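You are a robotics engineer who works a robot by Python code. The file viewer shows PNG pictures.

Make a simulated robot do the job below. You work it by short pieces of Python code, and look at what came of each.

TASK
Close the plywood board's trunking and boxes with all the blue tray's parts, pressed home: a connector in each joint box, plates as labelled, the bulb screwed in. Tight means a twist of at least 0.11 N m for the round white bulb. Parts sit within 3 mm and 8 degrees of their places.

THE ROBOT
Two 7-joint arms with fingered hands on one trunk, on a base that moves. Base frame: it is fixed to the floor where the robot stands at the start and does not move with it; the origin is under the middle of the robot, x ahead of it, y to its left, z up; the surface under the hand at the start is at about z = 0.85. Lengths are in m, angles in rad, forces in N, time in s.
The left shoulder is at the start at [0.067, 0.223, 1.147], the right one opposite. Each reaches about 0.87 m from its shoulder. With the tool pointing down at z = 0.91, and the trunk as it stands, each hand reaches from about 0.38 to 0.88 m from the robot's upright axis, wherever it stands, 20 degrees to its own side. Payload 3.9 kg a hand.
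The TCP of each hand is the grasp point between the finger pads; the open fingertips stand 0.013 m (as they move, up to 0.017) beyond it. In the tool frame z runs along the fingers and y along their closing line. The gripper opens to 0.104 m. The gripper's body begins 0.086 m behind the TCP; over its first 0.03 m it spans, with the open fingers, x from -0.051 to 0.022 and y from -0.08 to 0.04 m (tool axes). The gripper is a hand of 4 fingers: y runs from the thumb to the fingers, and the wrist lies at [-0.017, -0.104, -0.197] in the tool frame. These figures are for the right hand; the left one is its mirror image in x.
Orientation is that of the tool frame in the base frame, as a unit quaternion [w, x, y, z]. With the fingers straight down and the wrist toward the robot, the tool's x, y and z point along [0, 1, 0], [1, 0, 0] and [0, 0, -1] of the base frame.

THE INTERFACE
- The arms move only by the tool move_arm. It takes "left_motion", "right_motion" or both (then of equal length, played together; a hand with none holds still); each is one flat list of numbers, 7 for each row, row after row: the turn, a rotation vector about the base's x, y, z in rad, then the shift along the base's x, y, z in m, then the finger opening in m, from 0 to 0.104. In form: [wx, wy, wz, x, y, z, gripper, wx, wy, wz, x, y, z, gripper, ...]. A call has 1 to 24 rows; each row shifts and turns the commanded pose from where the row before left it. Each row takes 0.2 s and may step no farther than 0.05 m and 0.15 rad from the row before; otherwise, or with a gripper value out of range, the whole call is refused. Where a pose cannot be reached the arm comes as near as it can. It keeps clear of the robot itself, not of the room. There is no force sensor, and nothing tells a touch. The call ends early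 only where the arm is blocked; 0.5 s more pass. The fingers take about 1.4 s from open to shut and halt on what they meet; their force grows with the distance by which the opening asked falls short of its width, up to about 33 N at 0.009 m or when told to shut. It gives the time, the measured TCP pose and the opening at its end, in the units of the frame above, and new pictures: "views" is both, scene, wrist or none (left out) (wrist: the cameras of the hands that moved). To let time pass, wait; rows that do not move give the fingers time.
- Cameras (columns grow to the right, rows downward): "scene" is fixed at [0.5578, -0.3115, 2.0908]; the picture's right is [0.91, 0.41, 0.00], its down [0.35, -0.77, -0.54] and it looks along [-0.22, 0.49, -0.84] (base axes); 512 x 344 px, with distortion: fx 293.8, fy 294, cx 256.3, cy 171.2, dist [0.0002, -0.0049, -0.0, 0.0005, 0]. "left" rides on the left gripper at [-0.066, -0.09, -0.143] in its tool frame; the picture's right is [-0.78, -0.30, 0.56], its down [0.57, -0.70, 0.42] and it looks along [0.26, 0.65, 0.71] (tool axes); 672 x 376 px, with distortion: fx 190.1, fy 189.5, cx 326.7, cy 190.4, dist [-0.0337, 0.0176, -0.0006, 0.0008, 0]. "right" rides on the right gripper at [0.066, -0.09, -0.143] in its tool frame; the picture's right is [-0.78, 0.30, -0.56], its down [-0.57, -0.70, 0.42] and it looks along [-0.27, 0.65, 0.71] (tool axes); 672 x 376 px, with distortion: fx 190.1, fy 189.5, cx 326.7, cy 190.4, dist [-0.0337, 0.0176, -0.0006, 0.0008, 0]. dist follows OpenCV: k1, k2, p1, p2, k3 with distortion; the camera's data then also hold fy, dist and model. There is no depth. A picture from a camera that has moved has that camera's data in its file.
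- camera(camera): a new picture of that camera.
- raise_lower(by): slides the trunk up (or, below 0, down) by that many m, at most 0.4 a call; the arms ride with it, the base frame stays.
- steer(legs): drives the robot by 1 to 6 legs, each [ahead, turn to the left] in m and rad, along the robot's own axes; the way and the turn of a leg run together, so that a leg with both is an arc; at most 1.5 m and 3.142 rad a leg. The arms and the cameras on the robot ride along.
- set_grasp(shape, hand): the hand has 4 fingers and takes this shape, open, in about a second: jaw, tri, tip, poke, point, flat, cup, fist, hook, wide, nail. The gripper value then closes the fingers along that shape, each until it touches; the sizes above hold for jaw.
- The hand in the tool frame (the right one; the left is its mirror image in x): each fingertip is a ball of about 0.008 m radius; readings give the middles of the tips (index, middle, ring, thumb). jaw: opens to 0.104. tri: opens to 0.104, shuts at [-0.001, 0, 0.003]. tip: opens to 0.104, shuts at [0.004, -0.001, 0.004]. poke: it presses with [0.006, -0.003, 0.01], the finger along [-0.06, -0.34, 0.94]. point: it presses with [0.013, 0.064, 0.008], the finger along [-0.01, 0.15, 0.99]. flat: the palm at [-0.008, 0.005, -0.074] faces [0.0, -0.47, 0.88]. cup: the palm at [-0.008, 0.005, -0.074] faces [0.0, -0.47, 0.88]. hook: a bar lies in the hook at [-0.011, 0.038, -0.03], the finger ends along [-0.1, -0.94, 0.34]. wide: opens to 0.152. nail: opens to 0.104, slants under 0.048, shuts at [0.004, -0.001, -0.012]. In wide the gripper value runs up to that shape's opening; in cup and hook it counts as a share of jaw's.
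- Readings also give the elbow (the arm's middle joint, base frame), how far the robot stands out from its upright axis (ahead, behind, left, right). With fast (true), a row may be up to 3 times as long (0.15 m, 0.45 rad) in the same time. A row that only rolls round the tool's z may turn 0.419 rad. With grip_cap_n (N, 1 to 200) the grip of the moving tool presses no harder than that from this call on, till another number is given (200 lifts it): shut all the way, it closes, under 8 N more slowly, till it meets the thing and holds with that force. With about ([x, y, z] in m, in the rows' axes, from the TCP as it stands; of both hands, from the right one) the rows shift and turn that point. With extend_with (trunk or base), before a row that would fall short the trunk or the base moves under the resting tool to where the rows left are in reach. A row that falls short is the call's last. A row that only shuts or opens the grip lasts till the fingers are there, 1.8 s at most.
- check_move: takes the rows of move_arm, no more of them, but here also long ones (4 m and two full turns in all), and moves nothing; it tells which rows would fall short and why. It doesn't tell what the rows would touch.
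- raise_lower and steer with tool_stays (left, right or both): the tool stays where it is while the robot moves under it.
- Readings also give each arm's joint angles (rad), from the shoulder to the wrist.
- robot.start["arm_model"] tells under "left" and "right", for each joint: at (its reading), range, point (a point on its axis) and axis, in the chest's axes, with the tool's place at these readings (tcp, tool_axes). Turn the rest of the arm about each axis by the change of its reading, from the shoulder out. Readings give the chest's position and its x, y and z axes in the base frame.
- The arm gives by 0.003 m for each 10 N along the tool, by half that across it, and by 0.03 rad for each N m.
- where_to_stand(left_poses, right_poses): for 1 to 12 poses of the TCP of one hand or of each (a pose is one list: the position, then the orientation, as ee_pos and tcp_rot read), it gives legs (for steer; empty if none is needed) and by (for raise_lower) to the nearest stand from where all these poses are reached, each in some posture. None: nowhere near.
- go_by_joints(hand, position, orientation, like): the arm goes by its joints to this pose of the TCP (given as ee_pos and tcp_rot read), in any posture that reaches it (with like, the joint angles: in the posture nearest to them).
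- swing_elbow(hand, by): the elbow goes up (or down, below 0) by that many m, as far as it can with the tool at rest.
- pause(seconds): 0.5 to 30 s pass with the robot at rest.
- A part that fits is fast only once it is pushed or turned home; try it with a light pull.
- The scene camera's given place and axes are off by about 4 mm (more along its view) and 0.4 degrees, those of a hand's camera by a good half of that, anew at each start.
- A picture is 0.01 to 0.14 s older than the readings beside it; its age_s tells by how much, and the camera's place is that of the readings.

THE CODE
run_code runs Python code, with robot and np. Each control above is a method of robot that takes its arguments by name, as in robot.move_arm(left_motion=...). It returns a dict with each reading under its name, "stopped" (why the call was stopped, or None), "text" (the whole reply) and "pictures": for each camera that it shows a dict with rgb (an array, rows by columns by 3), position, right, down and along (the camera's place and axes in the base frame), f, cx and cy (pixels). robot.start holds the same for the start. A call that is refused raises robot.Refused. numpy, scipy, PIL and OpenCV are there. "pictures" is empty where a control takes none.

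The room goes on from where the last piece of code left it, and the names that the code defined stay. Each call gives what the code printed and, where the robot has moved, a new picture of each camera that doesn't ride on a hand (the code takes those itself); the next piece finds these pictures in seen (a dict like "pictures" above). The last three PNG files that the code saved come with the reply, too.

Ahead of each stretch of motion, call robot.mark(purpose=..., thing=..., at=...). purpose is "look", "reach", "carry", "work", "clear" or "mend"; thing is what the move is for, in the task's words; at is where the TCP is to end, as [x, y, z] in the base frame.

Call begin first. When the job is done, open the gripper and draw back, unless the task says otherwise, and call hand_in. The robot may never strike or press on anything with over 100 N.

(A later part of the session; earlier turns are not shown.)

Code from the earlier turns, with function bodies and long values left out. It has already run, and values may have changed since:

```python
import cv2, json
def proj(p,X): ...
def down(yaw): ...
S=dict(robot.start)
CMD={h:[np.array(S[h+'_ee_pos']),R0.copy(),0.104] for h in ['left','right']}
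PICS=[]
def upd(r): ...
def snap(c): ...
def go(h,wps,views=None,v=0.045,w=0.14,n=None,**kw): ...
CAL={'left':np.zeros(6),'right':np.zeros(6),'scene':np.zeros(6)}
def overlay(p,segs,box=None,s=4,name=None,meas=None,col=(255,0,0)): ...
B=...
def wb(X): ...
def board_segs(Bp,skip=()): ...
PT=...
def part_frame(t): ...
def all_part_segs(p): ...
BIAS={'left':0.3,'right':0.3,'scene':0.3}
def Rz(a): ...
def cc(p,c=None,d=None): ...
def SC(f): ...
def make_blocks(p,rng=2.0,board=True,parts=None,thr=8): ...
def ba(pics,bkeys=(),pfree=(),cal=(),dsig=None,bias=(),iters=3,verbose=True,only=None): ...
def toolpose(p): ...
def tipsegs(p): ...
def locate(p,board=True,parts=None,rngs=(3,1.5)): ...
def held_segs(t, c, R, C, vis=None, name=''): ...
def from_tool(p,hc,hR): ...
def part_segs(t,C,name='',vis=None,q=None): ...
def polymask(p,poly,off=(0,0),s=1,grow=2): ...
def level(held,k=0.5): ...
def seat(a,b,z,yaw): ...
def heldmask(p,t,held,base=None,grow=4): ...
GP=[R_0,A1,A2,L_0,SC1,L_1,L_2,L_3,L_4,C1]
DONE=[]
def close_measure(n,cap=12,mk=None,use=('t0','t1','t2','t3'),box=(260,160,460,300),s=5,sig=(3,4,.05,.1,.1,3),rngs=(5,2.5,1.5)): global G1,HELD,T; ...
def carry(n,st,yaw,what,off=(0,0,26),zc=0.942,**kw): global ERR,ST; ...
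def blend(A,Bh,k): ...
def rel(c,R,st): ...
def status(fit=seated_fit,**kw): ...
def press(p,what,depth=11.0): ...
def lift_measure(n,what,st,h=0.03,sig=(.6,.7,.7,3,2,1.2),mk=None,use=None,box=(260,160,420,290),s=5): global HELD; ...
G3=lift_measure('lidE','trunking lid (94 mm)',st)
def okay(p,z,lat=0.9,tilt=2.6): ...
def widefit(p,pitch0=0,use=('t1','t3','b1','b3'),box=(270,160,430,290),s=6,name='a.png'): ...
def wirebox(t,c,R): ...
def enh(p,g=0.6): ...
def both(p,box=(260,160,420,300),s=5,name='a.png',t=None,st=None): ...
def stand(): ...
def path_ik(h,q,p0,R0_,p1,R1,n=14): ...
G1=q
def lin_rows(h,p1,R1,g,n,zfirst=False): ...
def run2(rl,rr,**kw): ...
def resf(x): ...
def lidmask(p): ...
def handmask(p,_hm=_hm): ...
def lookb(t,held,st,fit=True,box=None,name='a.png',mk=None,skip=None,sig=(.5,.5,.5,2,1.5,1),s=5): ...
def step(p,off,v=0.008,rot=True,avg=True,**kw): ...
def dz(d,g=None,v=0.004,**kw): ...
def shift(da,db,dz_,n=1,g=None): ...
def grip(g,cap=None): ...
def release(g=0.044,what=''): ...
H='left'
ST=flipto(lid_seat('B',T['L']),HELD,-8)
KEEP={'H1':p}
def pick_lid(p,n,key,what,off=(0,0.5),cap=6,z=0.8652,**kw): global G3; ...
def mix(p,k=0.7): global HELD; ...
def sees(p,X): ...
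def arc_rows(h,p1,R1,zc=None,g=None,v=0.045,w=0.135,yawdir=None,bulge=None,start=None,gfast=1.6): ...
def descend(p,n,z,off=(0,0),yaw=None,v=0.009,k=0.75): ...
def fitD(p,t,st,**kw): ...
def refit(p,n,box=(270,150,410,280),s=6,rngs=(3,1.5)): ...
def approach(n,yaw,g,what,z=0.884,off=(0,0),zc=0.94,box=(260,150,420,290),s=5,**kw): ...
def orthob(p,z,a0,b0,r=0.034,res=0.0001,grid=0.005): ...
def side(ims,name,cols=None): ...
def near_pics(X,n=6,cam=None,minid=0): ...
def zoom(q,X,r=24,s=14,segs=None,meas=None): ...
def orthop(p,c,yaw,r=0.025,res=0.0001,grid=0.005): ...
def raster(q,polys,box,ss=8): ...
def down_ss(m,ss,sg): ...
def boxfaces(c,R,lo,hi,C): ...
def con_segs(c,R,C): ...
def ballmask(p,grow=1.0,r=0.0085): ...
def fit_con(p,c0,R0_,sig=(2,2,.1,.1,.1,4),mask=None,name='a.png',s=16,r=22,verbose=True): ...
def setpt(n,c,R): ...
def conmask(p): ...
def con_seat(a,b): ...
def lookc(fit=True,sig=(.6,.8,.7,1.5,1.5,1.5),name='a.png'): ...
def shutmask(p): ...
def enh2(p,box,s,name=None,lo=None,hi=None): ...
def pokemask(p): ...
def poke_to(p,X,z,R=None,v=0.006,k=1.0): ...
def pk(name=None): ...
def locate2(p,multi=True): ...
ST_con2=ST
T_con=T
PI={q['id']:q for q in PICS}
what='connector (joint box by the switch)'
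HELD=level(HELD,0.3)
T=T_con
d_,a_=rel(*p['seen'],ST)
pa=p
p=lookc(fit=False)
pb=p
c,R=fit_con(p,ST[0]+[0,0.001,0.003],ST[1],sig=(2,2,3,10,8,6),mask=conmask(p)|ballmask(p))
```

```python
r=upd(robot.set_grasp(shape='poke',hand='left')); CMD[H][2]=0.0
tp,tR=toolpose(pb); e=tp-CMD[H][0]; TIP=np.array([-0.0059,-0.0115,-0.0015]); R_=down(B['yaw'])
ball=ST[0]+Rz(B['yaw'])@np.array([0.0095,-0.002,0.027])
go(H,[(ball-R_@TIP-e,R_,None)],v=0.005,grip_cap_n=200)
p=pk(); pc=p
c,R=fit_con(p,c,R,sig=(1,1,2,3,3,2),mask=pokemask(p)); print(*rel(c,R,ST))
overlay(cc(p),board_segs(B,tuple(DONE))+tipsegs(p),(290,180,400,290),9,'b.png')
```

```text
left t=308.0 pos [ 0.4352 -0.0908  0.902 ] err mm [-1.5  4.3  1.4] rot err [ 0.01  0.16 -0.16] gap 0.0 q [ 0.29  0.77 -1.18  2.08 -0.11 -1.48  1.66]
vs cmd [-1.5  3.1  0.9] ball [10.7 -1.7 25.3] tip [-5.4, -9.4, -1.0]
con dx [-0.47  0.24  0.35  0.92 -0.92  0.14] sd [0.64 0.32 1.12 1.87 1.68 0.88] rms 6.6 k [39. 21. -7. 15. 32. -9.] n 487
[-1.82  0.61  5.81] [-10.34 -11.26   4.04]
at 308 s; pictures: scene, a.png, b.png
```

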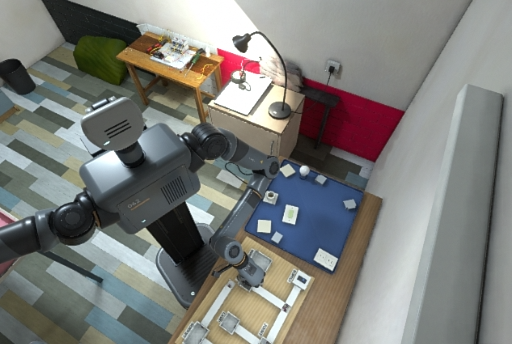

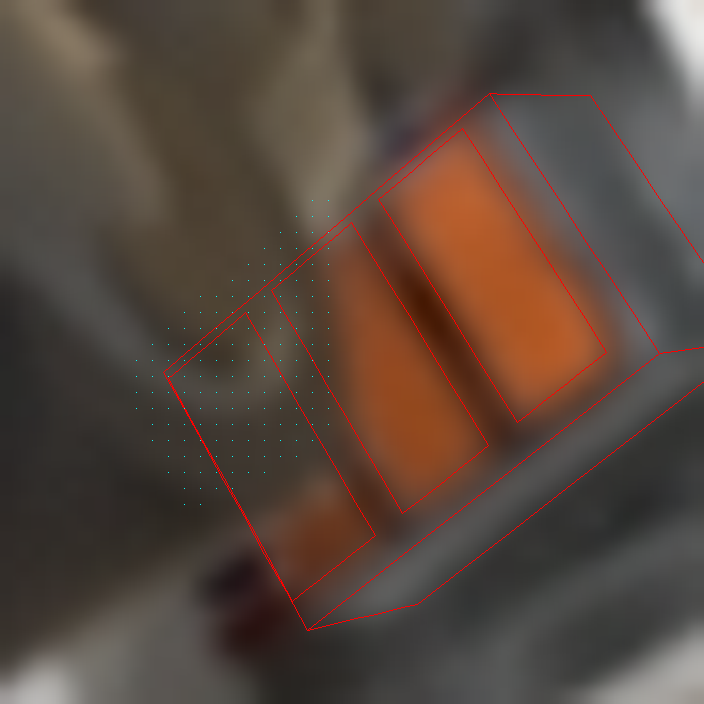

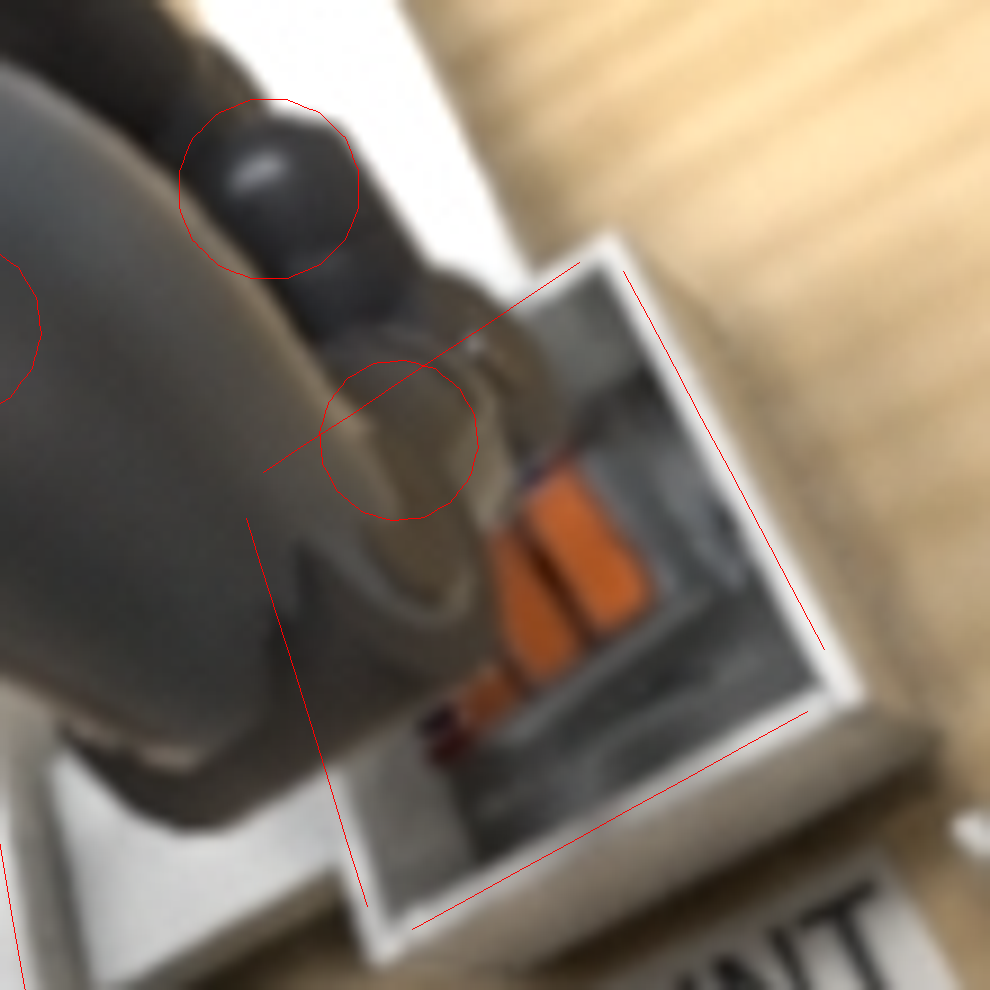

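```python
q=KEEP['c2_after']
c_,R_c=fit_con(q,ST_con2[0],ST_con2[1],sig=(3,3,5,10,10,6),mask=pokemask(q),name=None); print('seated',*rel(c_,R_c,ST_con2))
q=KEEP['c1_0']; st0=(np.array([0.4086,0.2780,0.8657]),Rz(81.8))
c_,R_c=fit_con(q,*st0,sig=(3,3,5,10,10,6),mask=pokemask(q),name=None); print('tray',*rel(c_,R_c,st0))
for q,mk in ((pb,conmask(pb)|ballmask(pb)),(pc,pokemask(pc))):
    c_,R_c=fit_con(q,c,R,sig=(3,3,5,10,10,6),mask=mk,name=None); print('now',*rel(c_,R_c,ST))
    for nm,x in (('far top edge',[0,-8.9,0]),('bottom centre',[0,0,-15.2])):
        X=c_+R_c@(np.array(x)*1e-3*[1,1 if R_c[0,1]<0 else -1,1]); print('   ',nm,((wb(X)-wb(ST[0]))*1e3).round(1))
```

```text
con dx [ 0.03  0.89 -2.03 -0.91  0.69  0.23] sd [0.35 0.49 0.94 2.   1.74 0.91] rms 4.2 k [65. 34.  1.  8.  5. -3.] n 510
seated [ 0.89 -0.03 -2.03] [0.69 0.91 0.23]
con dx [ 0.16 -0.41 -1.07 -5.25  1.04 -0.73] sd [0.14 0.4  0.66 1.57 1.23 0.55] rms 5.6 k [100.  65.  12.  -2.   3.   3.] n 708
tray [ 0.41  0.16 -1.07] [-1.06 -5.24 -0.73]
con dx [ 0.01  0.09  0.75 -1.06  1.71 -0.29] sd [0.69 0.42 1.43 1.88 1.16 0.58] rms 5.1 k [73. 42. -5. 13. 10. -6.] n 552
now [-2.06  0.75  6.52] [-11.98 -12.41   3.69]
    far top edge [6.6 1.5 8.4]
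    bottom centre [ 1.3 -2.3 -8. ]
con dx [-0.64  0.37  1.33  1.33 -0.42  0.56] sd [0.87 0.49 1.63 2.22 2.56 0.98] rms 6.5 k [43. 22. -7. 13. 33. -8.] n 496
now [-2.42  0.18  7.14] [-10.02  -9.87   4.51]
    far top edge [6.3 1.  8.6]
    bottom centre [ 0.3 -2.4 -7.6]
at 308 s; pictures: none, as the robot has not moved
```

```python
Rb=Rz(B['yaw'])
go(H,[(CMD[H][0]+Rb@np.array([1.0,-0.5,-9.8])*1e-3,None,None),(CMD[H][0]+Rb@np.array([-5.5,1.7,-9.8])*1e-3,None,None)],v=0.0025)
p=pk()
c,R=fit_con(p,ST[0]+[0,0,0.002],ST[1],sig=(2,2,3,8,8,4),mask=pokemask(p)); print(*rel(c,R,ST))
overlay(cc(p),board_segs(B,tuple(DONE))+con_segs(*ST,cc(p)['position']),(290,180,400,290),9,'b.png')
```

```text
left t=309.9 pos [ 0.4305 -0.0892  0.8922] err mm [-1.   3.5  1.4] rot err [ 0.01  0.16 -0.16] gap 0.0 q [ 0.29  0.77 -1.2   2.06 -0.12 -1.46  1.68]
vs cmd [-0.3  3.1  0.5] ball [ 6.3  0.3 15.1] tip [-5.4, -9.4, -1.0]
con dx [ 0.45  0.52 -4.24 10.28 -1.51  0.96] sd [0.49 0.72 1.58 2.57 2.95 1.48] rms 5.5 k [31. 19. -2.  8. 26.  6.] n 348
[-0.52  0.45 -2.24] [ 1.51 10.28  0.96]
at 310 s; pictures: scene, a.png, b.png
```

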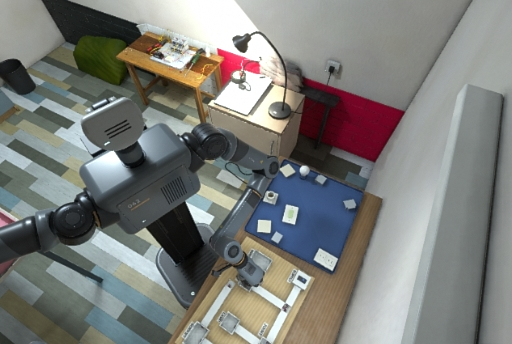

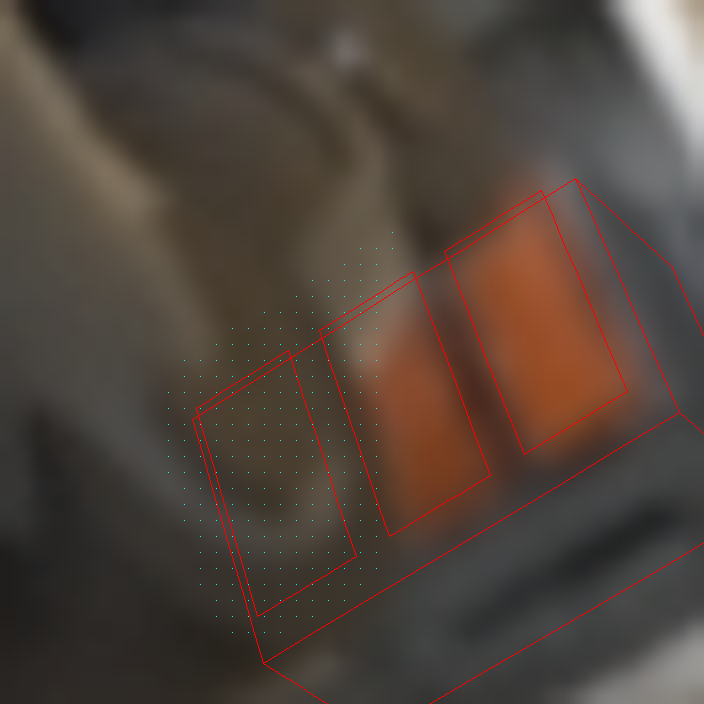

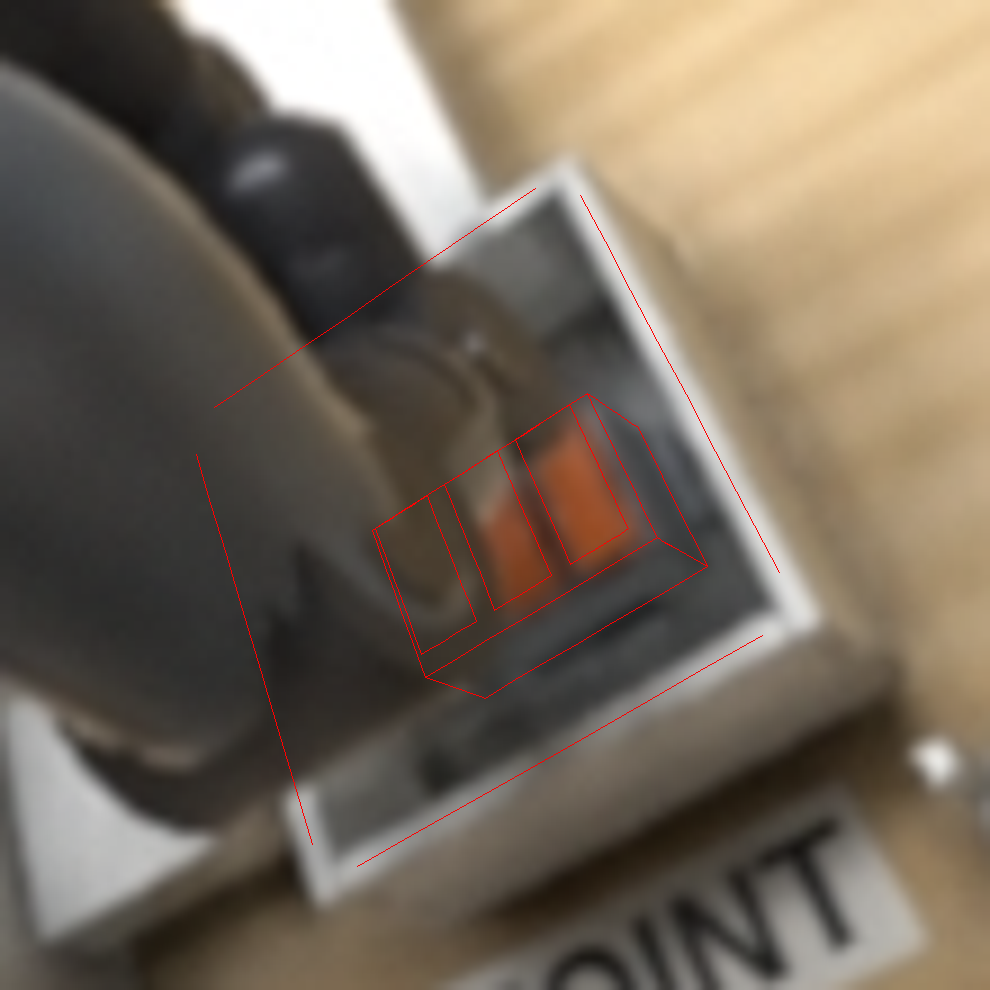

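```python
p_before=p
robot.mark(purpose='work',thing=what,at=[float(x) for x in ST[0]+[0.009,0.005,0.010]])
POKEM2=[(0,0),(220,0),(400,200),(480,270),(560,360),(575,415),(530,455),(505,510),(497,560),(500,650),(290,790),(190,830),(0,690)]
def pokemask2(p): return polymask(p,POKEM2,(290,180),9,1)
def cfit(p):
    c,R=fit_con(p,ST[0],ST[1],sig=(2,2,.1,.1,.1,2),mask=pokemask2(p),name=None,verbose=False); print('  con at z0',*rel(c,R,ST))
cfit(p)
go(H,[(CMD[H][0]+Rb@np.array([-8.0,-0.3,0.5])*1e-3,None,None),(CMD[H][0]+Rb@np.array([-8.0,-0.3,-3.6])*1e-3,None,None)],v=0.004)
p1=pk()
dz(-2.5,v=0.003); p2=pk()
dz(-7.5,v=0.003); p3=pk()
side([overlay(cc(q),con_segs(*ST,cc(q)['position']),(320,205,375,260),8) for q in(p1,p2,p3)],'b.png')
```

```text
con at z0 [-0.8  -0.21  0.  ] [ 0.    0.   -0.29]
left t=311.4 pos [ 0.4223 -0.0885  0.8882] err mm [-1.2  3.3  1. ] rot err [ 0.01  0.16 -0.16] gap 0.0 q [ 0.27  0.76 -1.22  2.07 -0.15 -1.47  1.69]
vs cmd [-1.5  2.9  1.3] ball [-1.8  0.2 11.4] tip [-4.8, -8.4, -0.2]
left t=312.1 pos [ 0.4232 -0.0893  0.8877] err mm [-0.3  2.5  3. ] rot err [-0.08  0.09 -0.16] gap 0.0 q [ 0.27  0.76 -1.22  2.07 -0.15 -1.47  1.69]
vs cmd [-1.5  2.4  3.5] ball [-3.4 -2.7 11.9] tip [-7.2, -10.1, -0.9]
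left t=313.2 pos [ 0.4215 -0.0886  0.8891] err mm [-2.   3.2 11.9] rot err [-0.74 -0.19 -0.33] gap 0.0 q [ 0.27  0.76 -1.22  2.06 -0.16 -1.46  1.69]
vs cmd [-2.1  1.9 12.6] ball [ 0.6 -1.3 11.8] tip [-5.2, -5.5, 0.8]
at 313 s; pictures: scene, b.png
```

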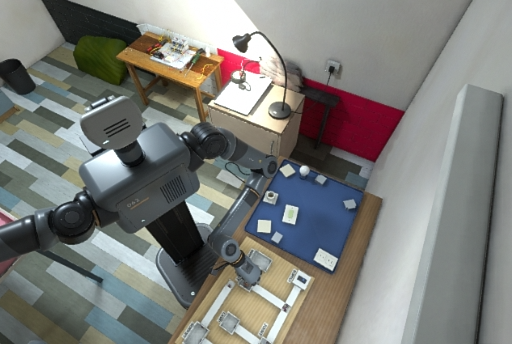

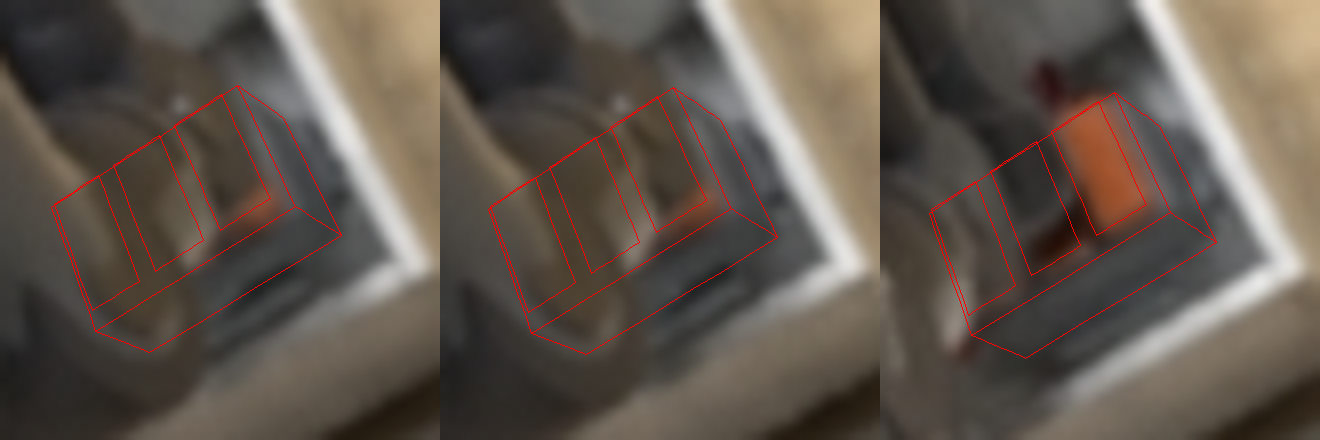

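```python
PM3=[(0,0),(150,0),(175,130),(190,190),(170,215),(140,240),(100,250),(95,330),(0,400)]
c,R=fit_con(p3,ST[0],ST[1],sig=(2,2,.1,.1,.1,3),mask=polymask(p3,PM3,(320,205),8,1),name='c.png'); print('pressed',*rel(c,R,ST))
robot.mark(purpose='clear',thing=what,at=[float(x) for x in CMD[H][0]+[0.005,0.005,0.03]])
go(H,[(CMD[H][0]+[0,0,0.014],None,None),(CMD[H][0]+Rb@[0.004,0.006,0.034],None,None)],v=0.014)
p=pk(); KEEP['c1_after']=p
for sg in ((2,2,.1,.1,.1,2),(3,3,5,10,10,6)):
    c,R=fit_con(p,ST[0],ST[1],sig=sg,mask=pokemask(p),name='a.png'); print(*rel(c,R,ST))
overlay(cc(p),board_segs(B,tuple(DONE))+con_segs(*ST,cc(p)['position'])+tipsegs(p),(290,180,400,290),9,'b.png')
```

```text
con dx [-0.52 -0.27  0.    0.    0.   -1.26] sd [0.14 0.27 0.1  0.1  0.1  1.14] rms 6.0 k [  6.   9. -13.  19.  36. -21.] n 300
pressed [ 0.27 -0.52  0.  ] [ 0.    0.   -1.26]
left t=314.3 pos [ 0.4271 -0.0835  0.9103] err mm [-1.2  3.  -0.9] rot err [-0.06  0.25 -0.08] gap 0.0 q [ 0.28  0.8  -1.19  2.14 -0.11 -1.5   1.66]
vs cmd [-1.   2.7 -0.6] ball [13.3  3.9 29.1] tip [-7.0, 2.2, 4.3]
con dx [-0.46  0.1   0.    0.    0.    0.34] sd [0.08 0.13 0.1  0.1  0.1  0.48] rms 6.5 k [80. 47.  2.  7. 17.  6.] n 564
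[-0.1  -0.46  0.  ] [0.   0.   0.34]
con dx [-0.59  0.34  0.32  0.81  2.97 -0.43] sd [0.34 0.46 1.02 1.73 1.22 0.74] rms 6.3 k [79. 38.  0.  8. 16.  6.] n 562
[-0.34 -0.59  0.32] [-2.97  0.81 -0.43]
at 314 s; pictures: scene, c.png, a.png, b.png
```

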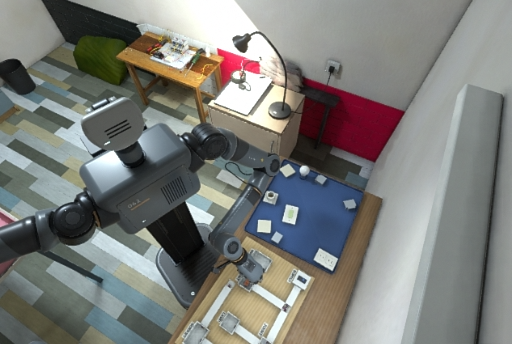

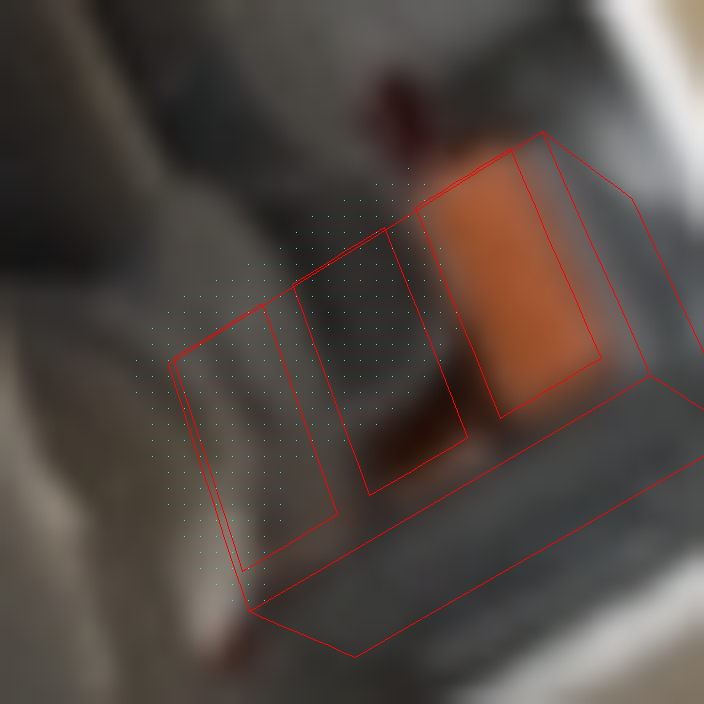

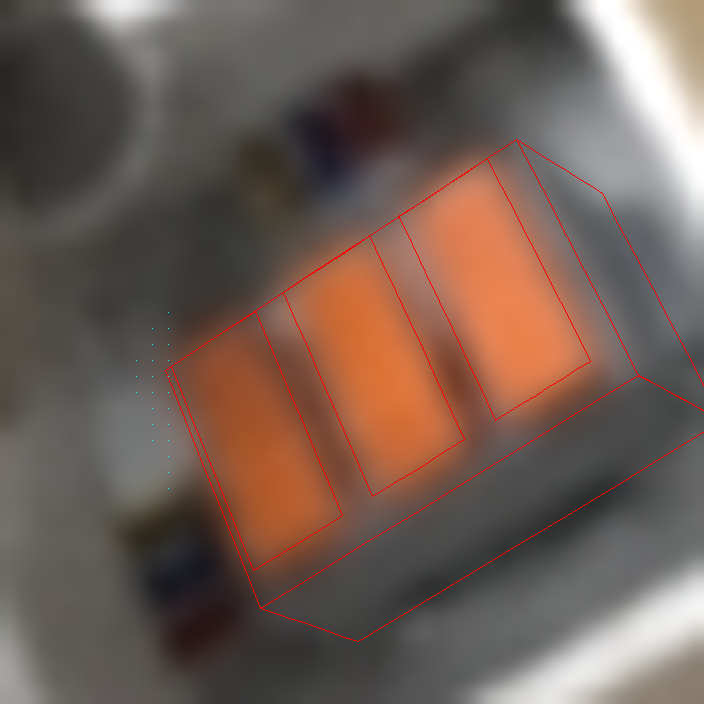

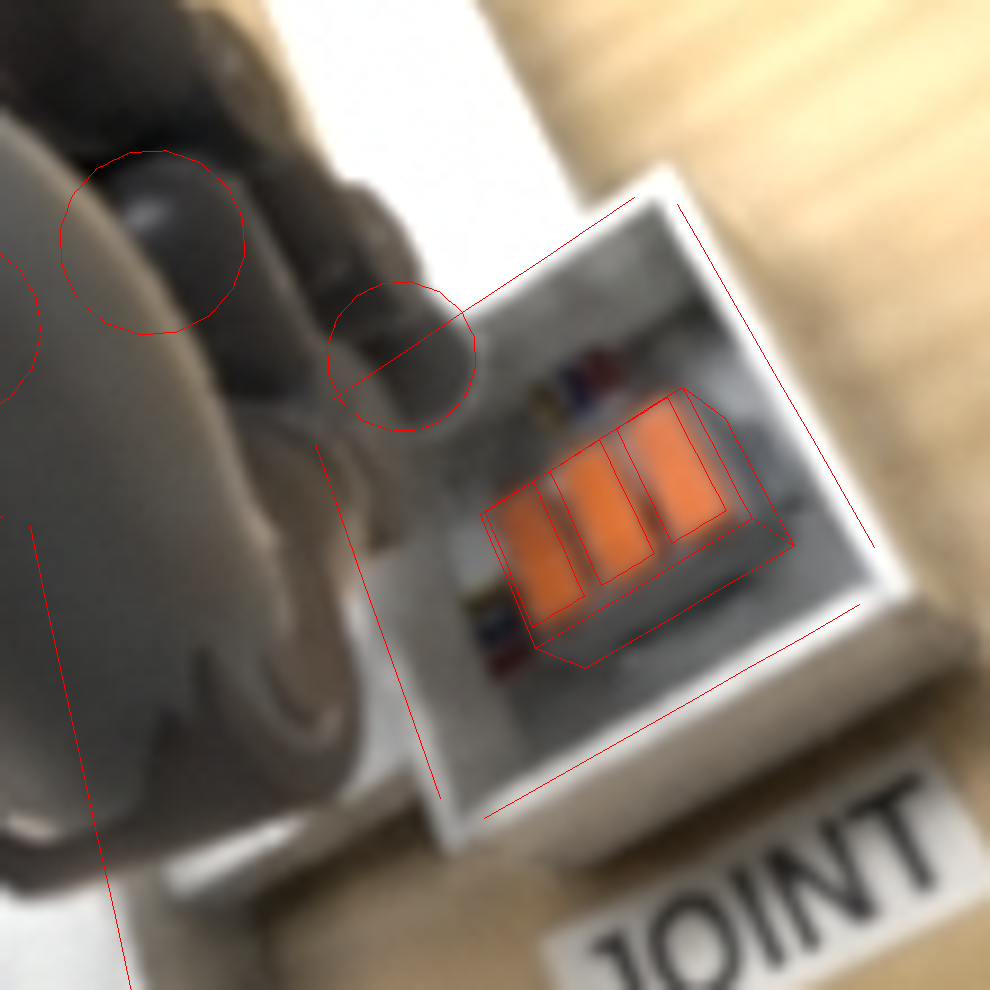

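```python
h_,c_=0.0168,0.0247
POLY={'end':([(h_,-c_),(h_,h_),(-h_,h_),(-h_,-c_)],(3,)),
      'elb':([(h_,-h_),(h_,c_),(-h_,c_),(-h_,h_),(-c_,h_),(-c_,-h_)],(1,4)),
      'tee':([(h_,-c_),(h_,c_),(-h_,c_),(-h_,h_),(-c_,h_),(-c_,-h_),(-h_,-h_),(-h_,-c_)],(1,4,7))}
def poly_segs(t,c,R,C,vis=None,name='',low=False,ch=None):
    cs=np.array(t['poly']); N=len(cs); segs=[];V=[]; h=t['h']; up=lambda z:np.array([0,0,z]); ch=ch or t.get('ch','red')
    for i in range(N):
        a=np.r_[cs[i],0];b=np.r_[cs[(i+1)%N],0];ln=np.linalg.norm(b-a);d=(b-a)/ln;n=np.array([d[1],-d[0],0]);m=0.002
        op=i in t['open']
        if vis is None:
            o=(C-c)@R-(a+b)/2; mode=0
            if o@n>0:
                wpx=h*(o@n)/np.hypot(o@n,o[2])*190/np.linalg.norm(o); mode=3 if op else (2 if wpx>3.2 else 1)
        else: mode=vis[i]
        V.append(mode); A_=a+d*m;B_=b-d*m
        if mode==0: segs.append((c+R@A_,c+R@B_,'+',ch,name+'t%d'%i,up(0)))
        elif mode==3: segs.append((c+R@(A_+d*.001-up(.001)),c+R@(B_-d*.001-up(.001)),'+',ch,name+'t%d'%i,up(.002)))
        elif mode==1: segs.append((c+R@(A_-up(h*.3)),c+R@(B_-up(h*.3)),'+',ch,name+'t%d'%i,up(h)))
        else:
            segs.append((c+R@A_,c+R@B_,'+',ch,name+'t%d'%i,up(.0008)))
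            if low and ln>0.02: segs.append((c+R@(A_-up(h)),c+R@(B_-up(h)),'e','gray',name+'b%d'%i,up(.001)))
    return segs,V
if '_part_segs' not in globals(): _part_segs=part_segs; _held_segs=held_segs; _heldmask=heldmask
def part_segs(t,C,name='',vis=None,q=None):
    return poly_segs(t,*part_frame(t),C,vis,name) if 'poly' in t else _part_segs(t,C,name,vis,q)
def held_segs(t,c,R,C,vis=None,name=''):
    return poly_segs(t,c,R,C,vis,'',t.get('low',True),t.get('ch','min')) if 'poly' in t else _held_segs(t,c,R,C,vis,name)
def heldmask(p,t,held,base=None,grow=4):
    if 'poly' not in t: return _heldmask(p,t,held,base,grow)
    m=(handmask(p) if base is None else base).copy(); c,R=from_tool(p,*held)
    X=np.array([c+R@np.array([x,y,z]) for x,y in t['poly'] for z in(0,-t['h'])])
    m2=np.zeros_like(m); cv2.fillConvexPoly(m2,cv2.convexHull(np.round(proj(cc(p),X)).astype(np.int32)),1)
    return m|cv2.dilate(m2,np.ones((2*grow+1,2*grow+1),np.uint8))
def mkfit(k,x,y,yaw): return dict(x=x,y=y,yaw=yaw,z=0.8701,h=0.0196,L=0.0416,W=0.0416,k='fit',poly=POLY[k][0],open=POLY[k][1])
e0=PT['end']; an=np.radians(e0['yaw'])
PT['end']=mkfit('end',e0['x']-0.00395*np.cos(an),e0['y']-0.00395*np.sin(an),e0['yaw']+90)
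PT['elb']=mkfit('elb',0.536,0.483,-12.); PT['tee']=mkfit('tee',0.6964,0.4162,126.8)
for q in GP: q['blocks']=[b for b in q['blocks'] if b['o']!='end']
def fit_multi(n,ids,free=('x','y','yaw'),rngs=(2.5,1.5)):
    ps=[]
    for i in ids:
        q=dict(PI[i]); q['d']=q['d'].copy(); q['dsig']=np.array([.01,.01,.01,.2,.2,.2]); q['d0']=q['d']; q2=cc(q); 
        for k in('position','right','down','along'): q[k]=q2[k]
        q.pop('_R',None); q['cam0']=q['cam']; q['mask']=handmask(PI[i]); q['cam']='none'; q['d']=np.zeros(6); ps.append(q)
    CAL['none']=np.zeros(6); BIAS['none']=BIAS['left']
    for rng in rngs:
        for q in ps: make_blocks(q,rng,False,[n])
        ba(ps,(),free,only=[n],verbose=False)
    print(n,{k:round(float(PT[n][k]),4) for k in('x','y','yaw','z')},[len(q['meas']) for q in ps])
    return [zoom(q,[PT[n]['x'],PT[n]['y'],0.868],r=30,s=7,segs=part_segs(PT[n],q['position'])[0],meas=q['meas']) for q in ps]
PI={q['id']:q for q in PICS}
ims=fit_multi('tee',(143,139,7))+fit_multi('elb',(115,114,58))+fit_multi('end',(9,7,KEEP['c1_0']['id']+2))
side(ims,'a.png',3)
```

```text
tee {'x': 0.6956, 'y': 0.4157, 'yaw': 126.8698, 'z': 0.8701} [34, 32, 48]
elb {'x': 0.537, 'y': 0.4825, 'yaw': -13.1864, 'z': 0.8701} [44, 46, 46]
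end {'x': 0.4506, 'y': 0.1238, 'yaw': 170.6948, 'z': 0.8701} [42, 42, 42]
at 314 s; pictures: a.png
```

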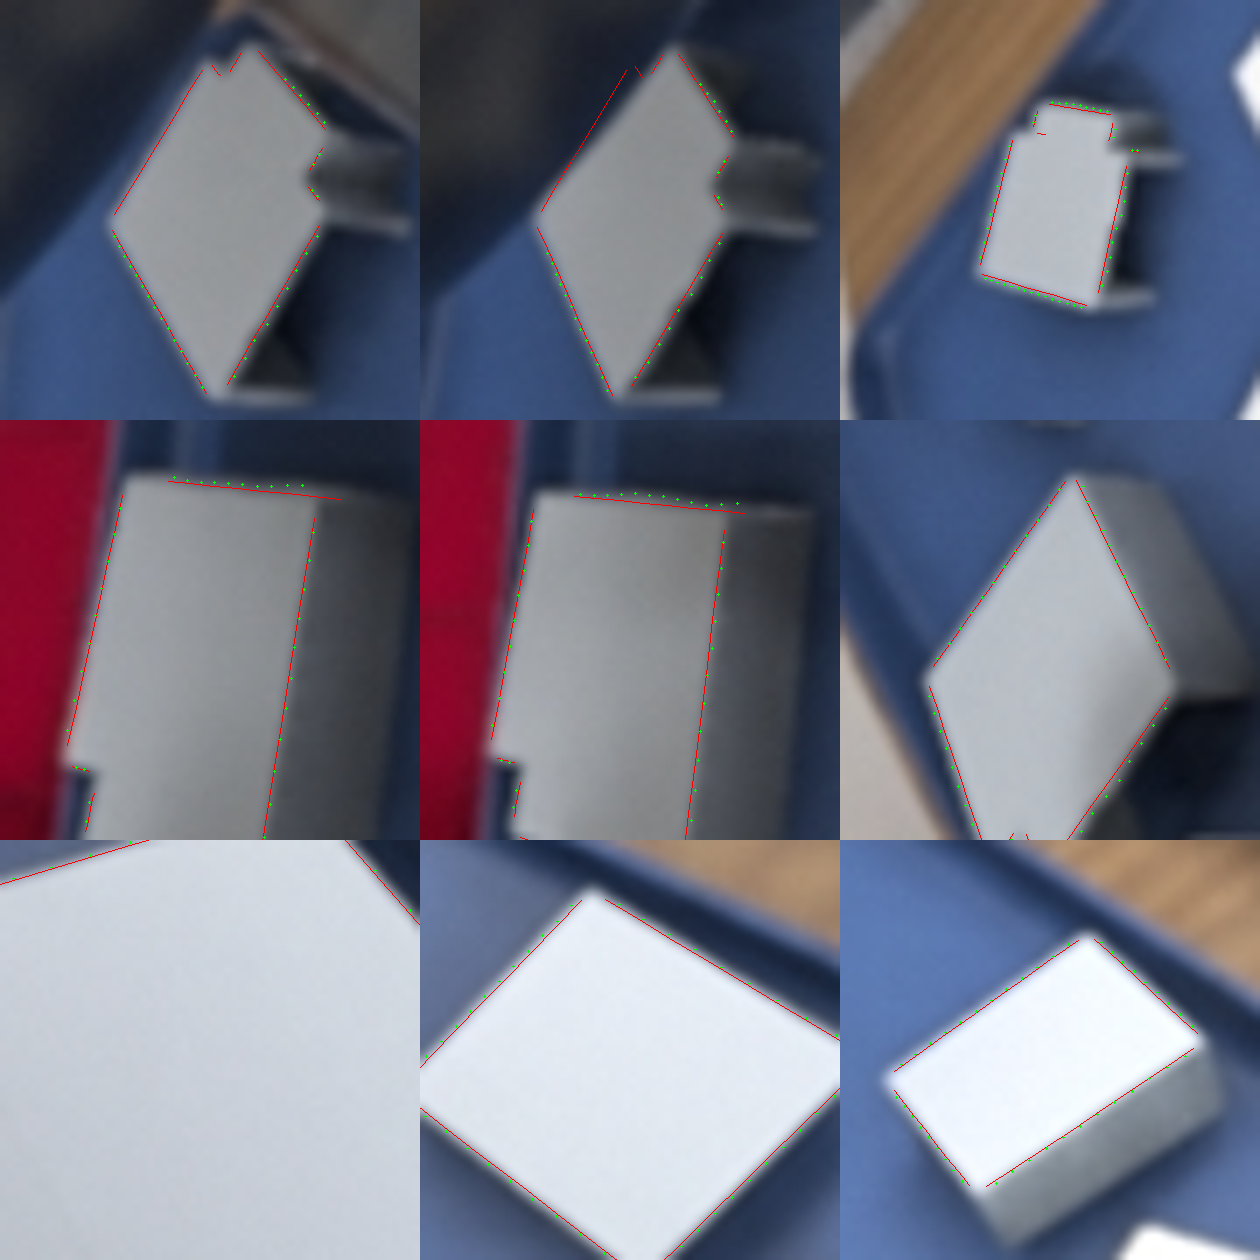

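```python
t=PT['cov1']; print(t,PT['cov2'],PT['holder'],[k for k in PT])
c=np.array([t['x'],t['y'],t['z']]); al=near_pics(c,40); print([(o[1],o[0],o[4]) for o in al])
ids=[KEEP['D2']['id'] if 'D2' in KEEP else 124, KEEP['c1_0']['id']+1, 9, 59, 133, 64]
side([orthop(PI[i],c,t['yaw'],0.054,0.00024,0.01) for i in ids],'a.png',3)
```

```text
{'x': np.float64(0.37999996246766626), 'y': np.float64(0.15398022349517893), 'yaw': np.float64(19.624523907714902), 'L': np.float64(0.057695749275939914), 'W': np.float64(0.057695749275939914), 'z': np.float64(0.8635049396990936), 'h': 0.003, 'k': 'plate'} {'x': np.float64(0.3676129603640864), 'y': np.float64(0.4711250625881924), 'yaw': np.float64(-32.31096916552023), 'L': np.float64(0.057695749275939914), 'W': np.float64(0.057695749275939914), 'z': np.float64(0.8635049396990936), 'h': 0.003, 'k': 'plate'} {'x': np.float64(0.3501437513079168), 'y': np.float64(0.2980079032767888), 'yaw': np.float64(5.832516719287217), 'L': np.float64(0.057695749275939914), 'W': np.float64(0.057695749275939914), 'z': np.float64(0.8643575619863613), 'h': 0.003, 'k': 'plate'} ['sock', 'switch', 'cov1', 'cov2', 'holder', 'end', 'elb', 'tee']
[(191, 0.165, [-0.071, 0.017, 0.148]), (190, 0.166, [-0.072, 0.016, 0.148]), (187, 0.174, [-0.061, 0.073, 0.145]), (189, 0.178, [-0.07, 0.018, 0.163]), (186, 0.197, [-0.052, 0.103, 0.16]), (188, 0.211, [-0.075, 0.031, 0.194]), (124, 0.227, [-0.148, 0.09, 0.146]), (125, 0.227, [-0.149, 0.089, 0.147]), (123, 0.241, [-0.151, 0.094, 0.163]), (126, 0.248, [-0.15, 0.089, 0.176]), (59, 0.265, [-0.008, 0.222, 0.146]), (60, 0.265, [-0.009, 0.221, 0.146]), (7, 0.27, [0.069, 0.015, 0.26]), (58, 0.275, [-0.007, 0.221, 0.165]), (61, 0.281, [-0.008, 0.221, 0.174]), (127, 0.319, [-0.059, -0.252, 0.185]), (1, 0.33, [-0.052, 0.196, 0.26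]), (44, 0.344, [-0.077, 0.301, 0.147]), (45, 0.344, [-0.077, 0.301, 0.147]), (43, 0.352, [-0.08, 0.301, 0.164]), (46, 0.358, [-0.077, 0.302, 0.176]), (2, 0.465, [0.031, -0.146, 0.44])]
at 314 s; pictures: a.png
```

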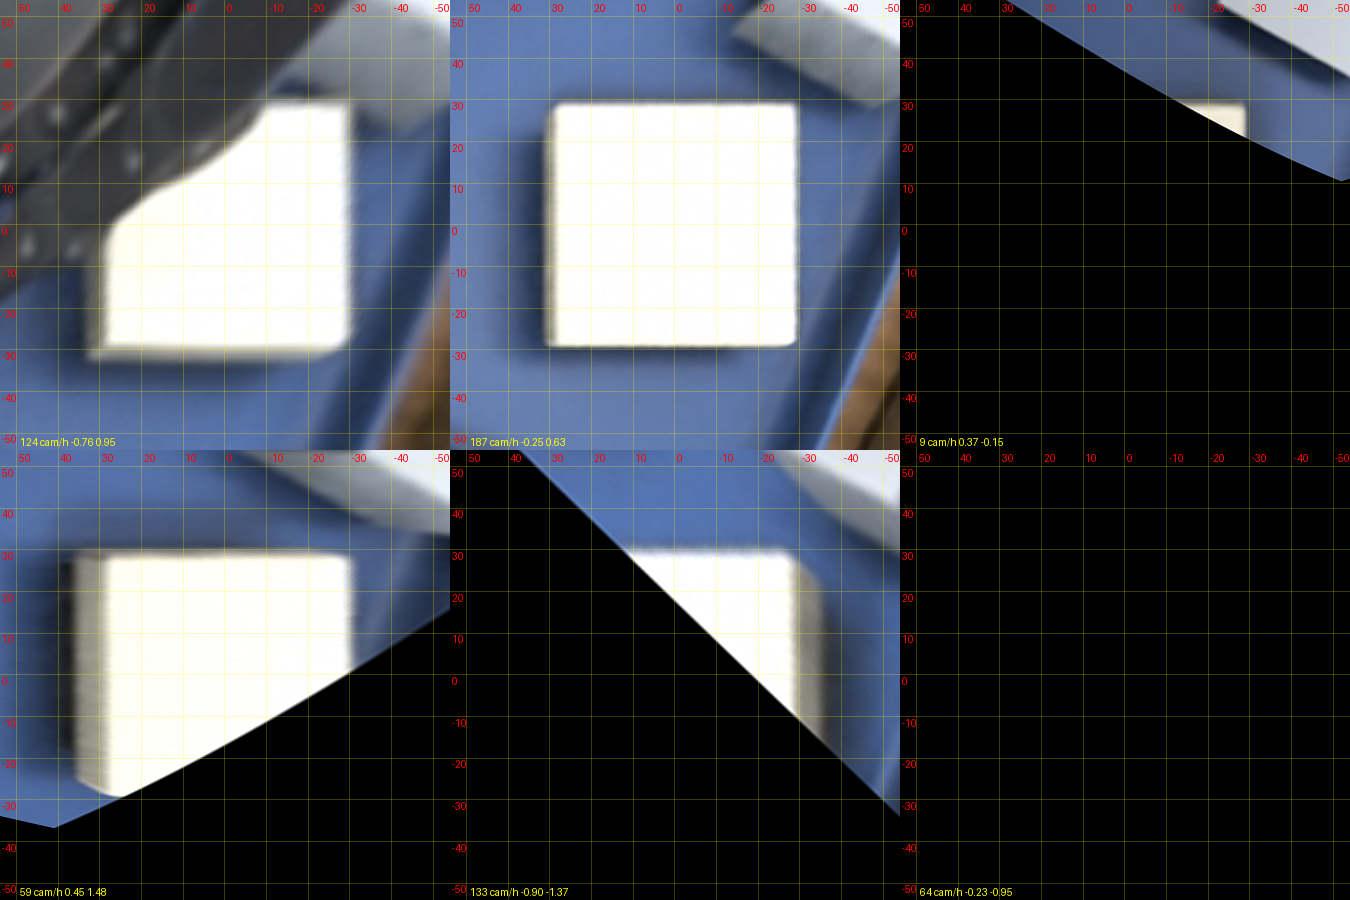

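```python
for k in ('cov1','cov2','holder','switch','sock'): PT[k]['dn']=0.0075
r=upd(robot.set_grasp(shape='tri',hand='left')); CMD[H][2]=0.104
what='joint box cover (by the switch)'
p=approach('cov1',PT['cov1']['yaw'],0.068,what,z=0.888,off=(0.5,0.5),zc=0.925,box=(250,130,450,320),s=5,bulge=[0.02,0]); KEEP['v1_1']=p
tp,tR=toolpose(p); c,R=part_frame(PT['cov1']); print(tp.round(4),'in tool',(tR.T@(c-tp)*1e3).round(1))
```

```text
left t=317.7 pos [0.3792 0.1564 0.8886] err mm [-2.8  4.4  0.6] rot err [-0.35  0.1   0.07] gap 0.0696 q [-0.34  1.34 -0.99  2.37 -0.3  -1.36  2.22]
cov1 moved 0.6 0.3 -0.5 pts 39 tool vs cmd [-2.5  4.4  0.9] tips [[-11.2, 40.9, 4.2], [10.9, 41.9, 3.7], [0.1, -42.6, 3.0]]
[0.3795 0.1564 0.8889] in tool [-2.3  0.3 25.4]
at 318 s; pictures: scene, a.png
```

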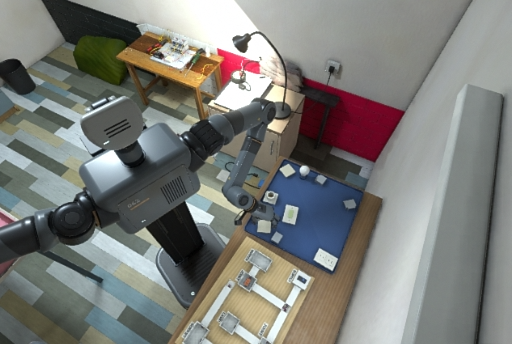

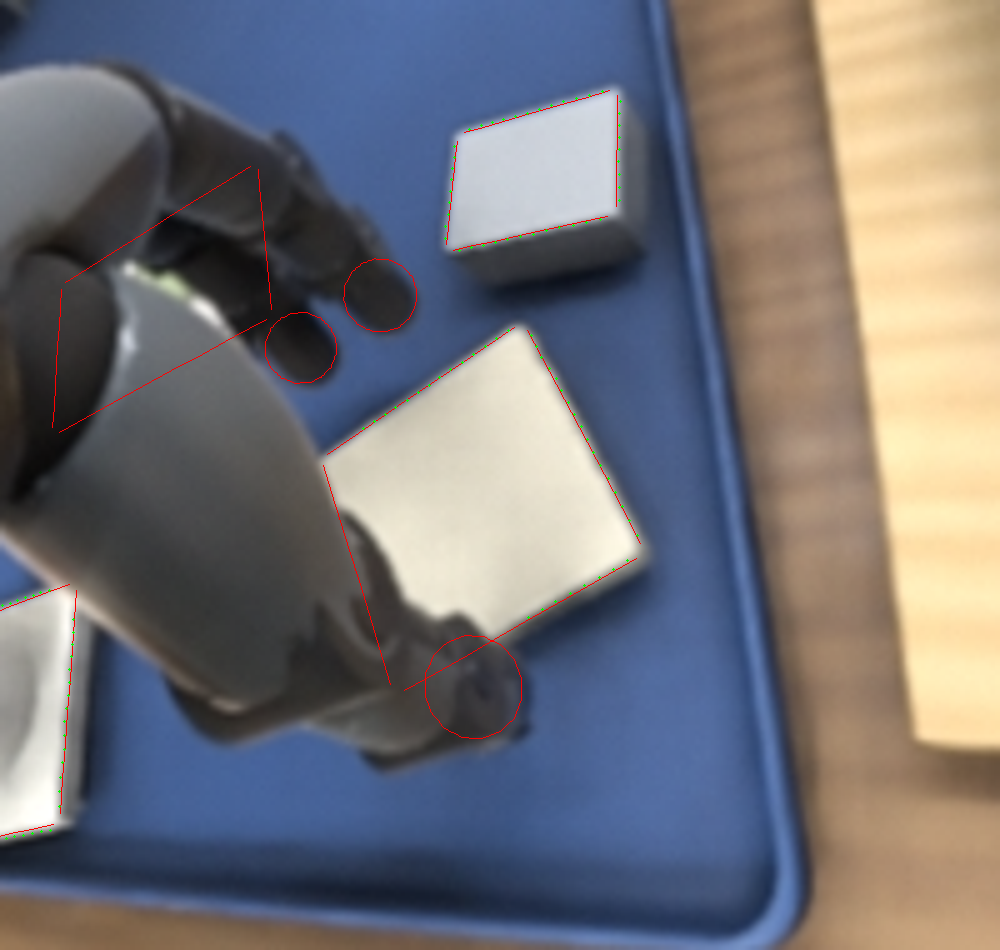

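```python
PLM=[(0,200),(90,62),(125,60),(200,115),(290,128),(380,215),(420,290),(400,335),(345,345),(330,440),(350,505),(405,585),(470,605),(530,660),(535,735),(380,775),(300,730),(225,745),(165,680),(0,530),(-600,200)]
def platemask(p):
    # hand at a plate's opening, in the picture
    return handmask(p)
def pick_plate(p,n,what,st,z=0.8664,off=(0,0.3),cap=8,yaw=None,zmax=0.8682,box=(260,150,440,320),h=0.03):
    global T,HELD,G1,G3
    descend(p,n,z,off,yaw=yaw)
    q=snap('left'); q['skip']=tuple(DONE); tp,tR=locate(q); print('at',tp.round(4),((tp-CMD[H][0])*1e3).round(1))
    if tp[2]>zmax: print('HIGH'); overlay(cc(q),all_part_segs(q)+tipsegs(q),box,5,'a.png'); return False
    close_measure(n,cap,mk=platemask,box=box,s=5)
    if 'poly' not in T: T=dict(T,h=0.0055)
    G3=lift_measure(n,what,st,h=h,mk=platemask,box=box,sig=(.6,.8,.7,2,2,1.2)); print('gap',S['left_finger_gap'],np.round(G3['tips'][[0,1,3]]*1e3,1).tolist()); return True
PZ=0.8919
print(pick_plate(p,'cov1',what,seat(B['a2'],B['bt'],PZ,0),yaw=PT['cov1']['yaw']))
```

```text
left t=318.7 pos [0.3822 0.1544 0.8662] err mm [-0.8  3.8  0.3] rot err [-0.19  0.13  0.04] gap 0.0696 q [-0.32  1.28 -1.01  2.29 -0.33 -1.33  2.21]
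at [0.3819 0.1542 0.8672] [-1.   3.6  1.3]
left t=320.0 pos [0.3823 0.1549 0.8663] err mm [-0.7  4.3  0.4] rot err [-0.09  0.07  0.04] gap 0.0582 q [-0.32  1.28 -1.01  2.28 -0.33 -1.33  2.21]
gap 0.0527 tool z 0.8668 vs cmd [-1.   4.1  0.8] tips [[-10.1, 30.9, 3.9], [11.1, 30.7, 4.0], [-0.3, -39.2, 2.7]]
held dx [-1.92 -0.63 -0.    0.01  0.01  0.99] sd [0.19 0.16 0.05 0.1  0.1  0.24] {'t0': (3, -0.13), 't2': (11, -0.06), 't3': (35, 0.04)}
in tool [-0.49 -3.41  3.27] rot [ 4.000e-02  4.000e-02 -8.915e+01]
left t=321.5 pos [0.3812 0.1539 0.8987] err mm [-1.8  3.3  2.8] rot err [-0.19  0.13  0.04] gap 0.0522 q [-0.34  1.37 -0.98  2.41 -0.29 -1.37  2.22]
held dx [ 1.81  0.43  0.64  5.66 -0.45 -0.94] sd [0.36 0.17 0.59 1.2  0.72 0.2 ] {'t0': (3, -0.13), 't2': (10, 0.78), 'b2': (6, -1.34), 't3': (35, 0.42), 'b3': (35, -0.44)}
in tool [-0.04 -1.61  2.63] rot [ 4.17 -4.8  89.82]
gap 0.0522 [[-10.1, 30.9, 3.9], [11.1, 30.7, 4.0], [-0.3, -39.2, 2.7]]
True
at 322 s; pictures: scene, a.png, b.png
```

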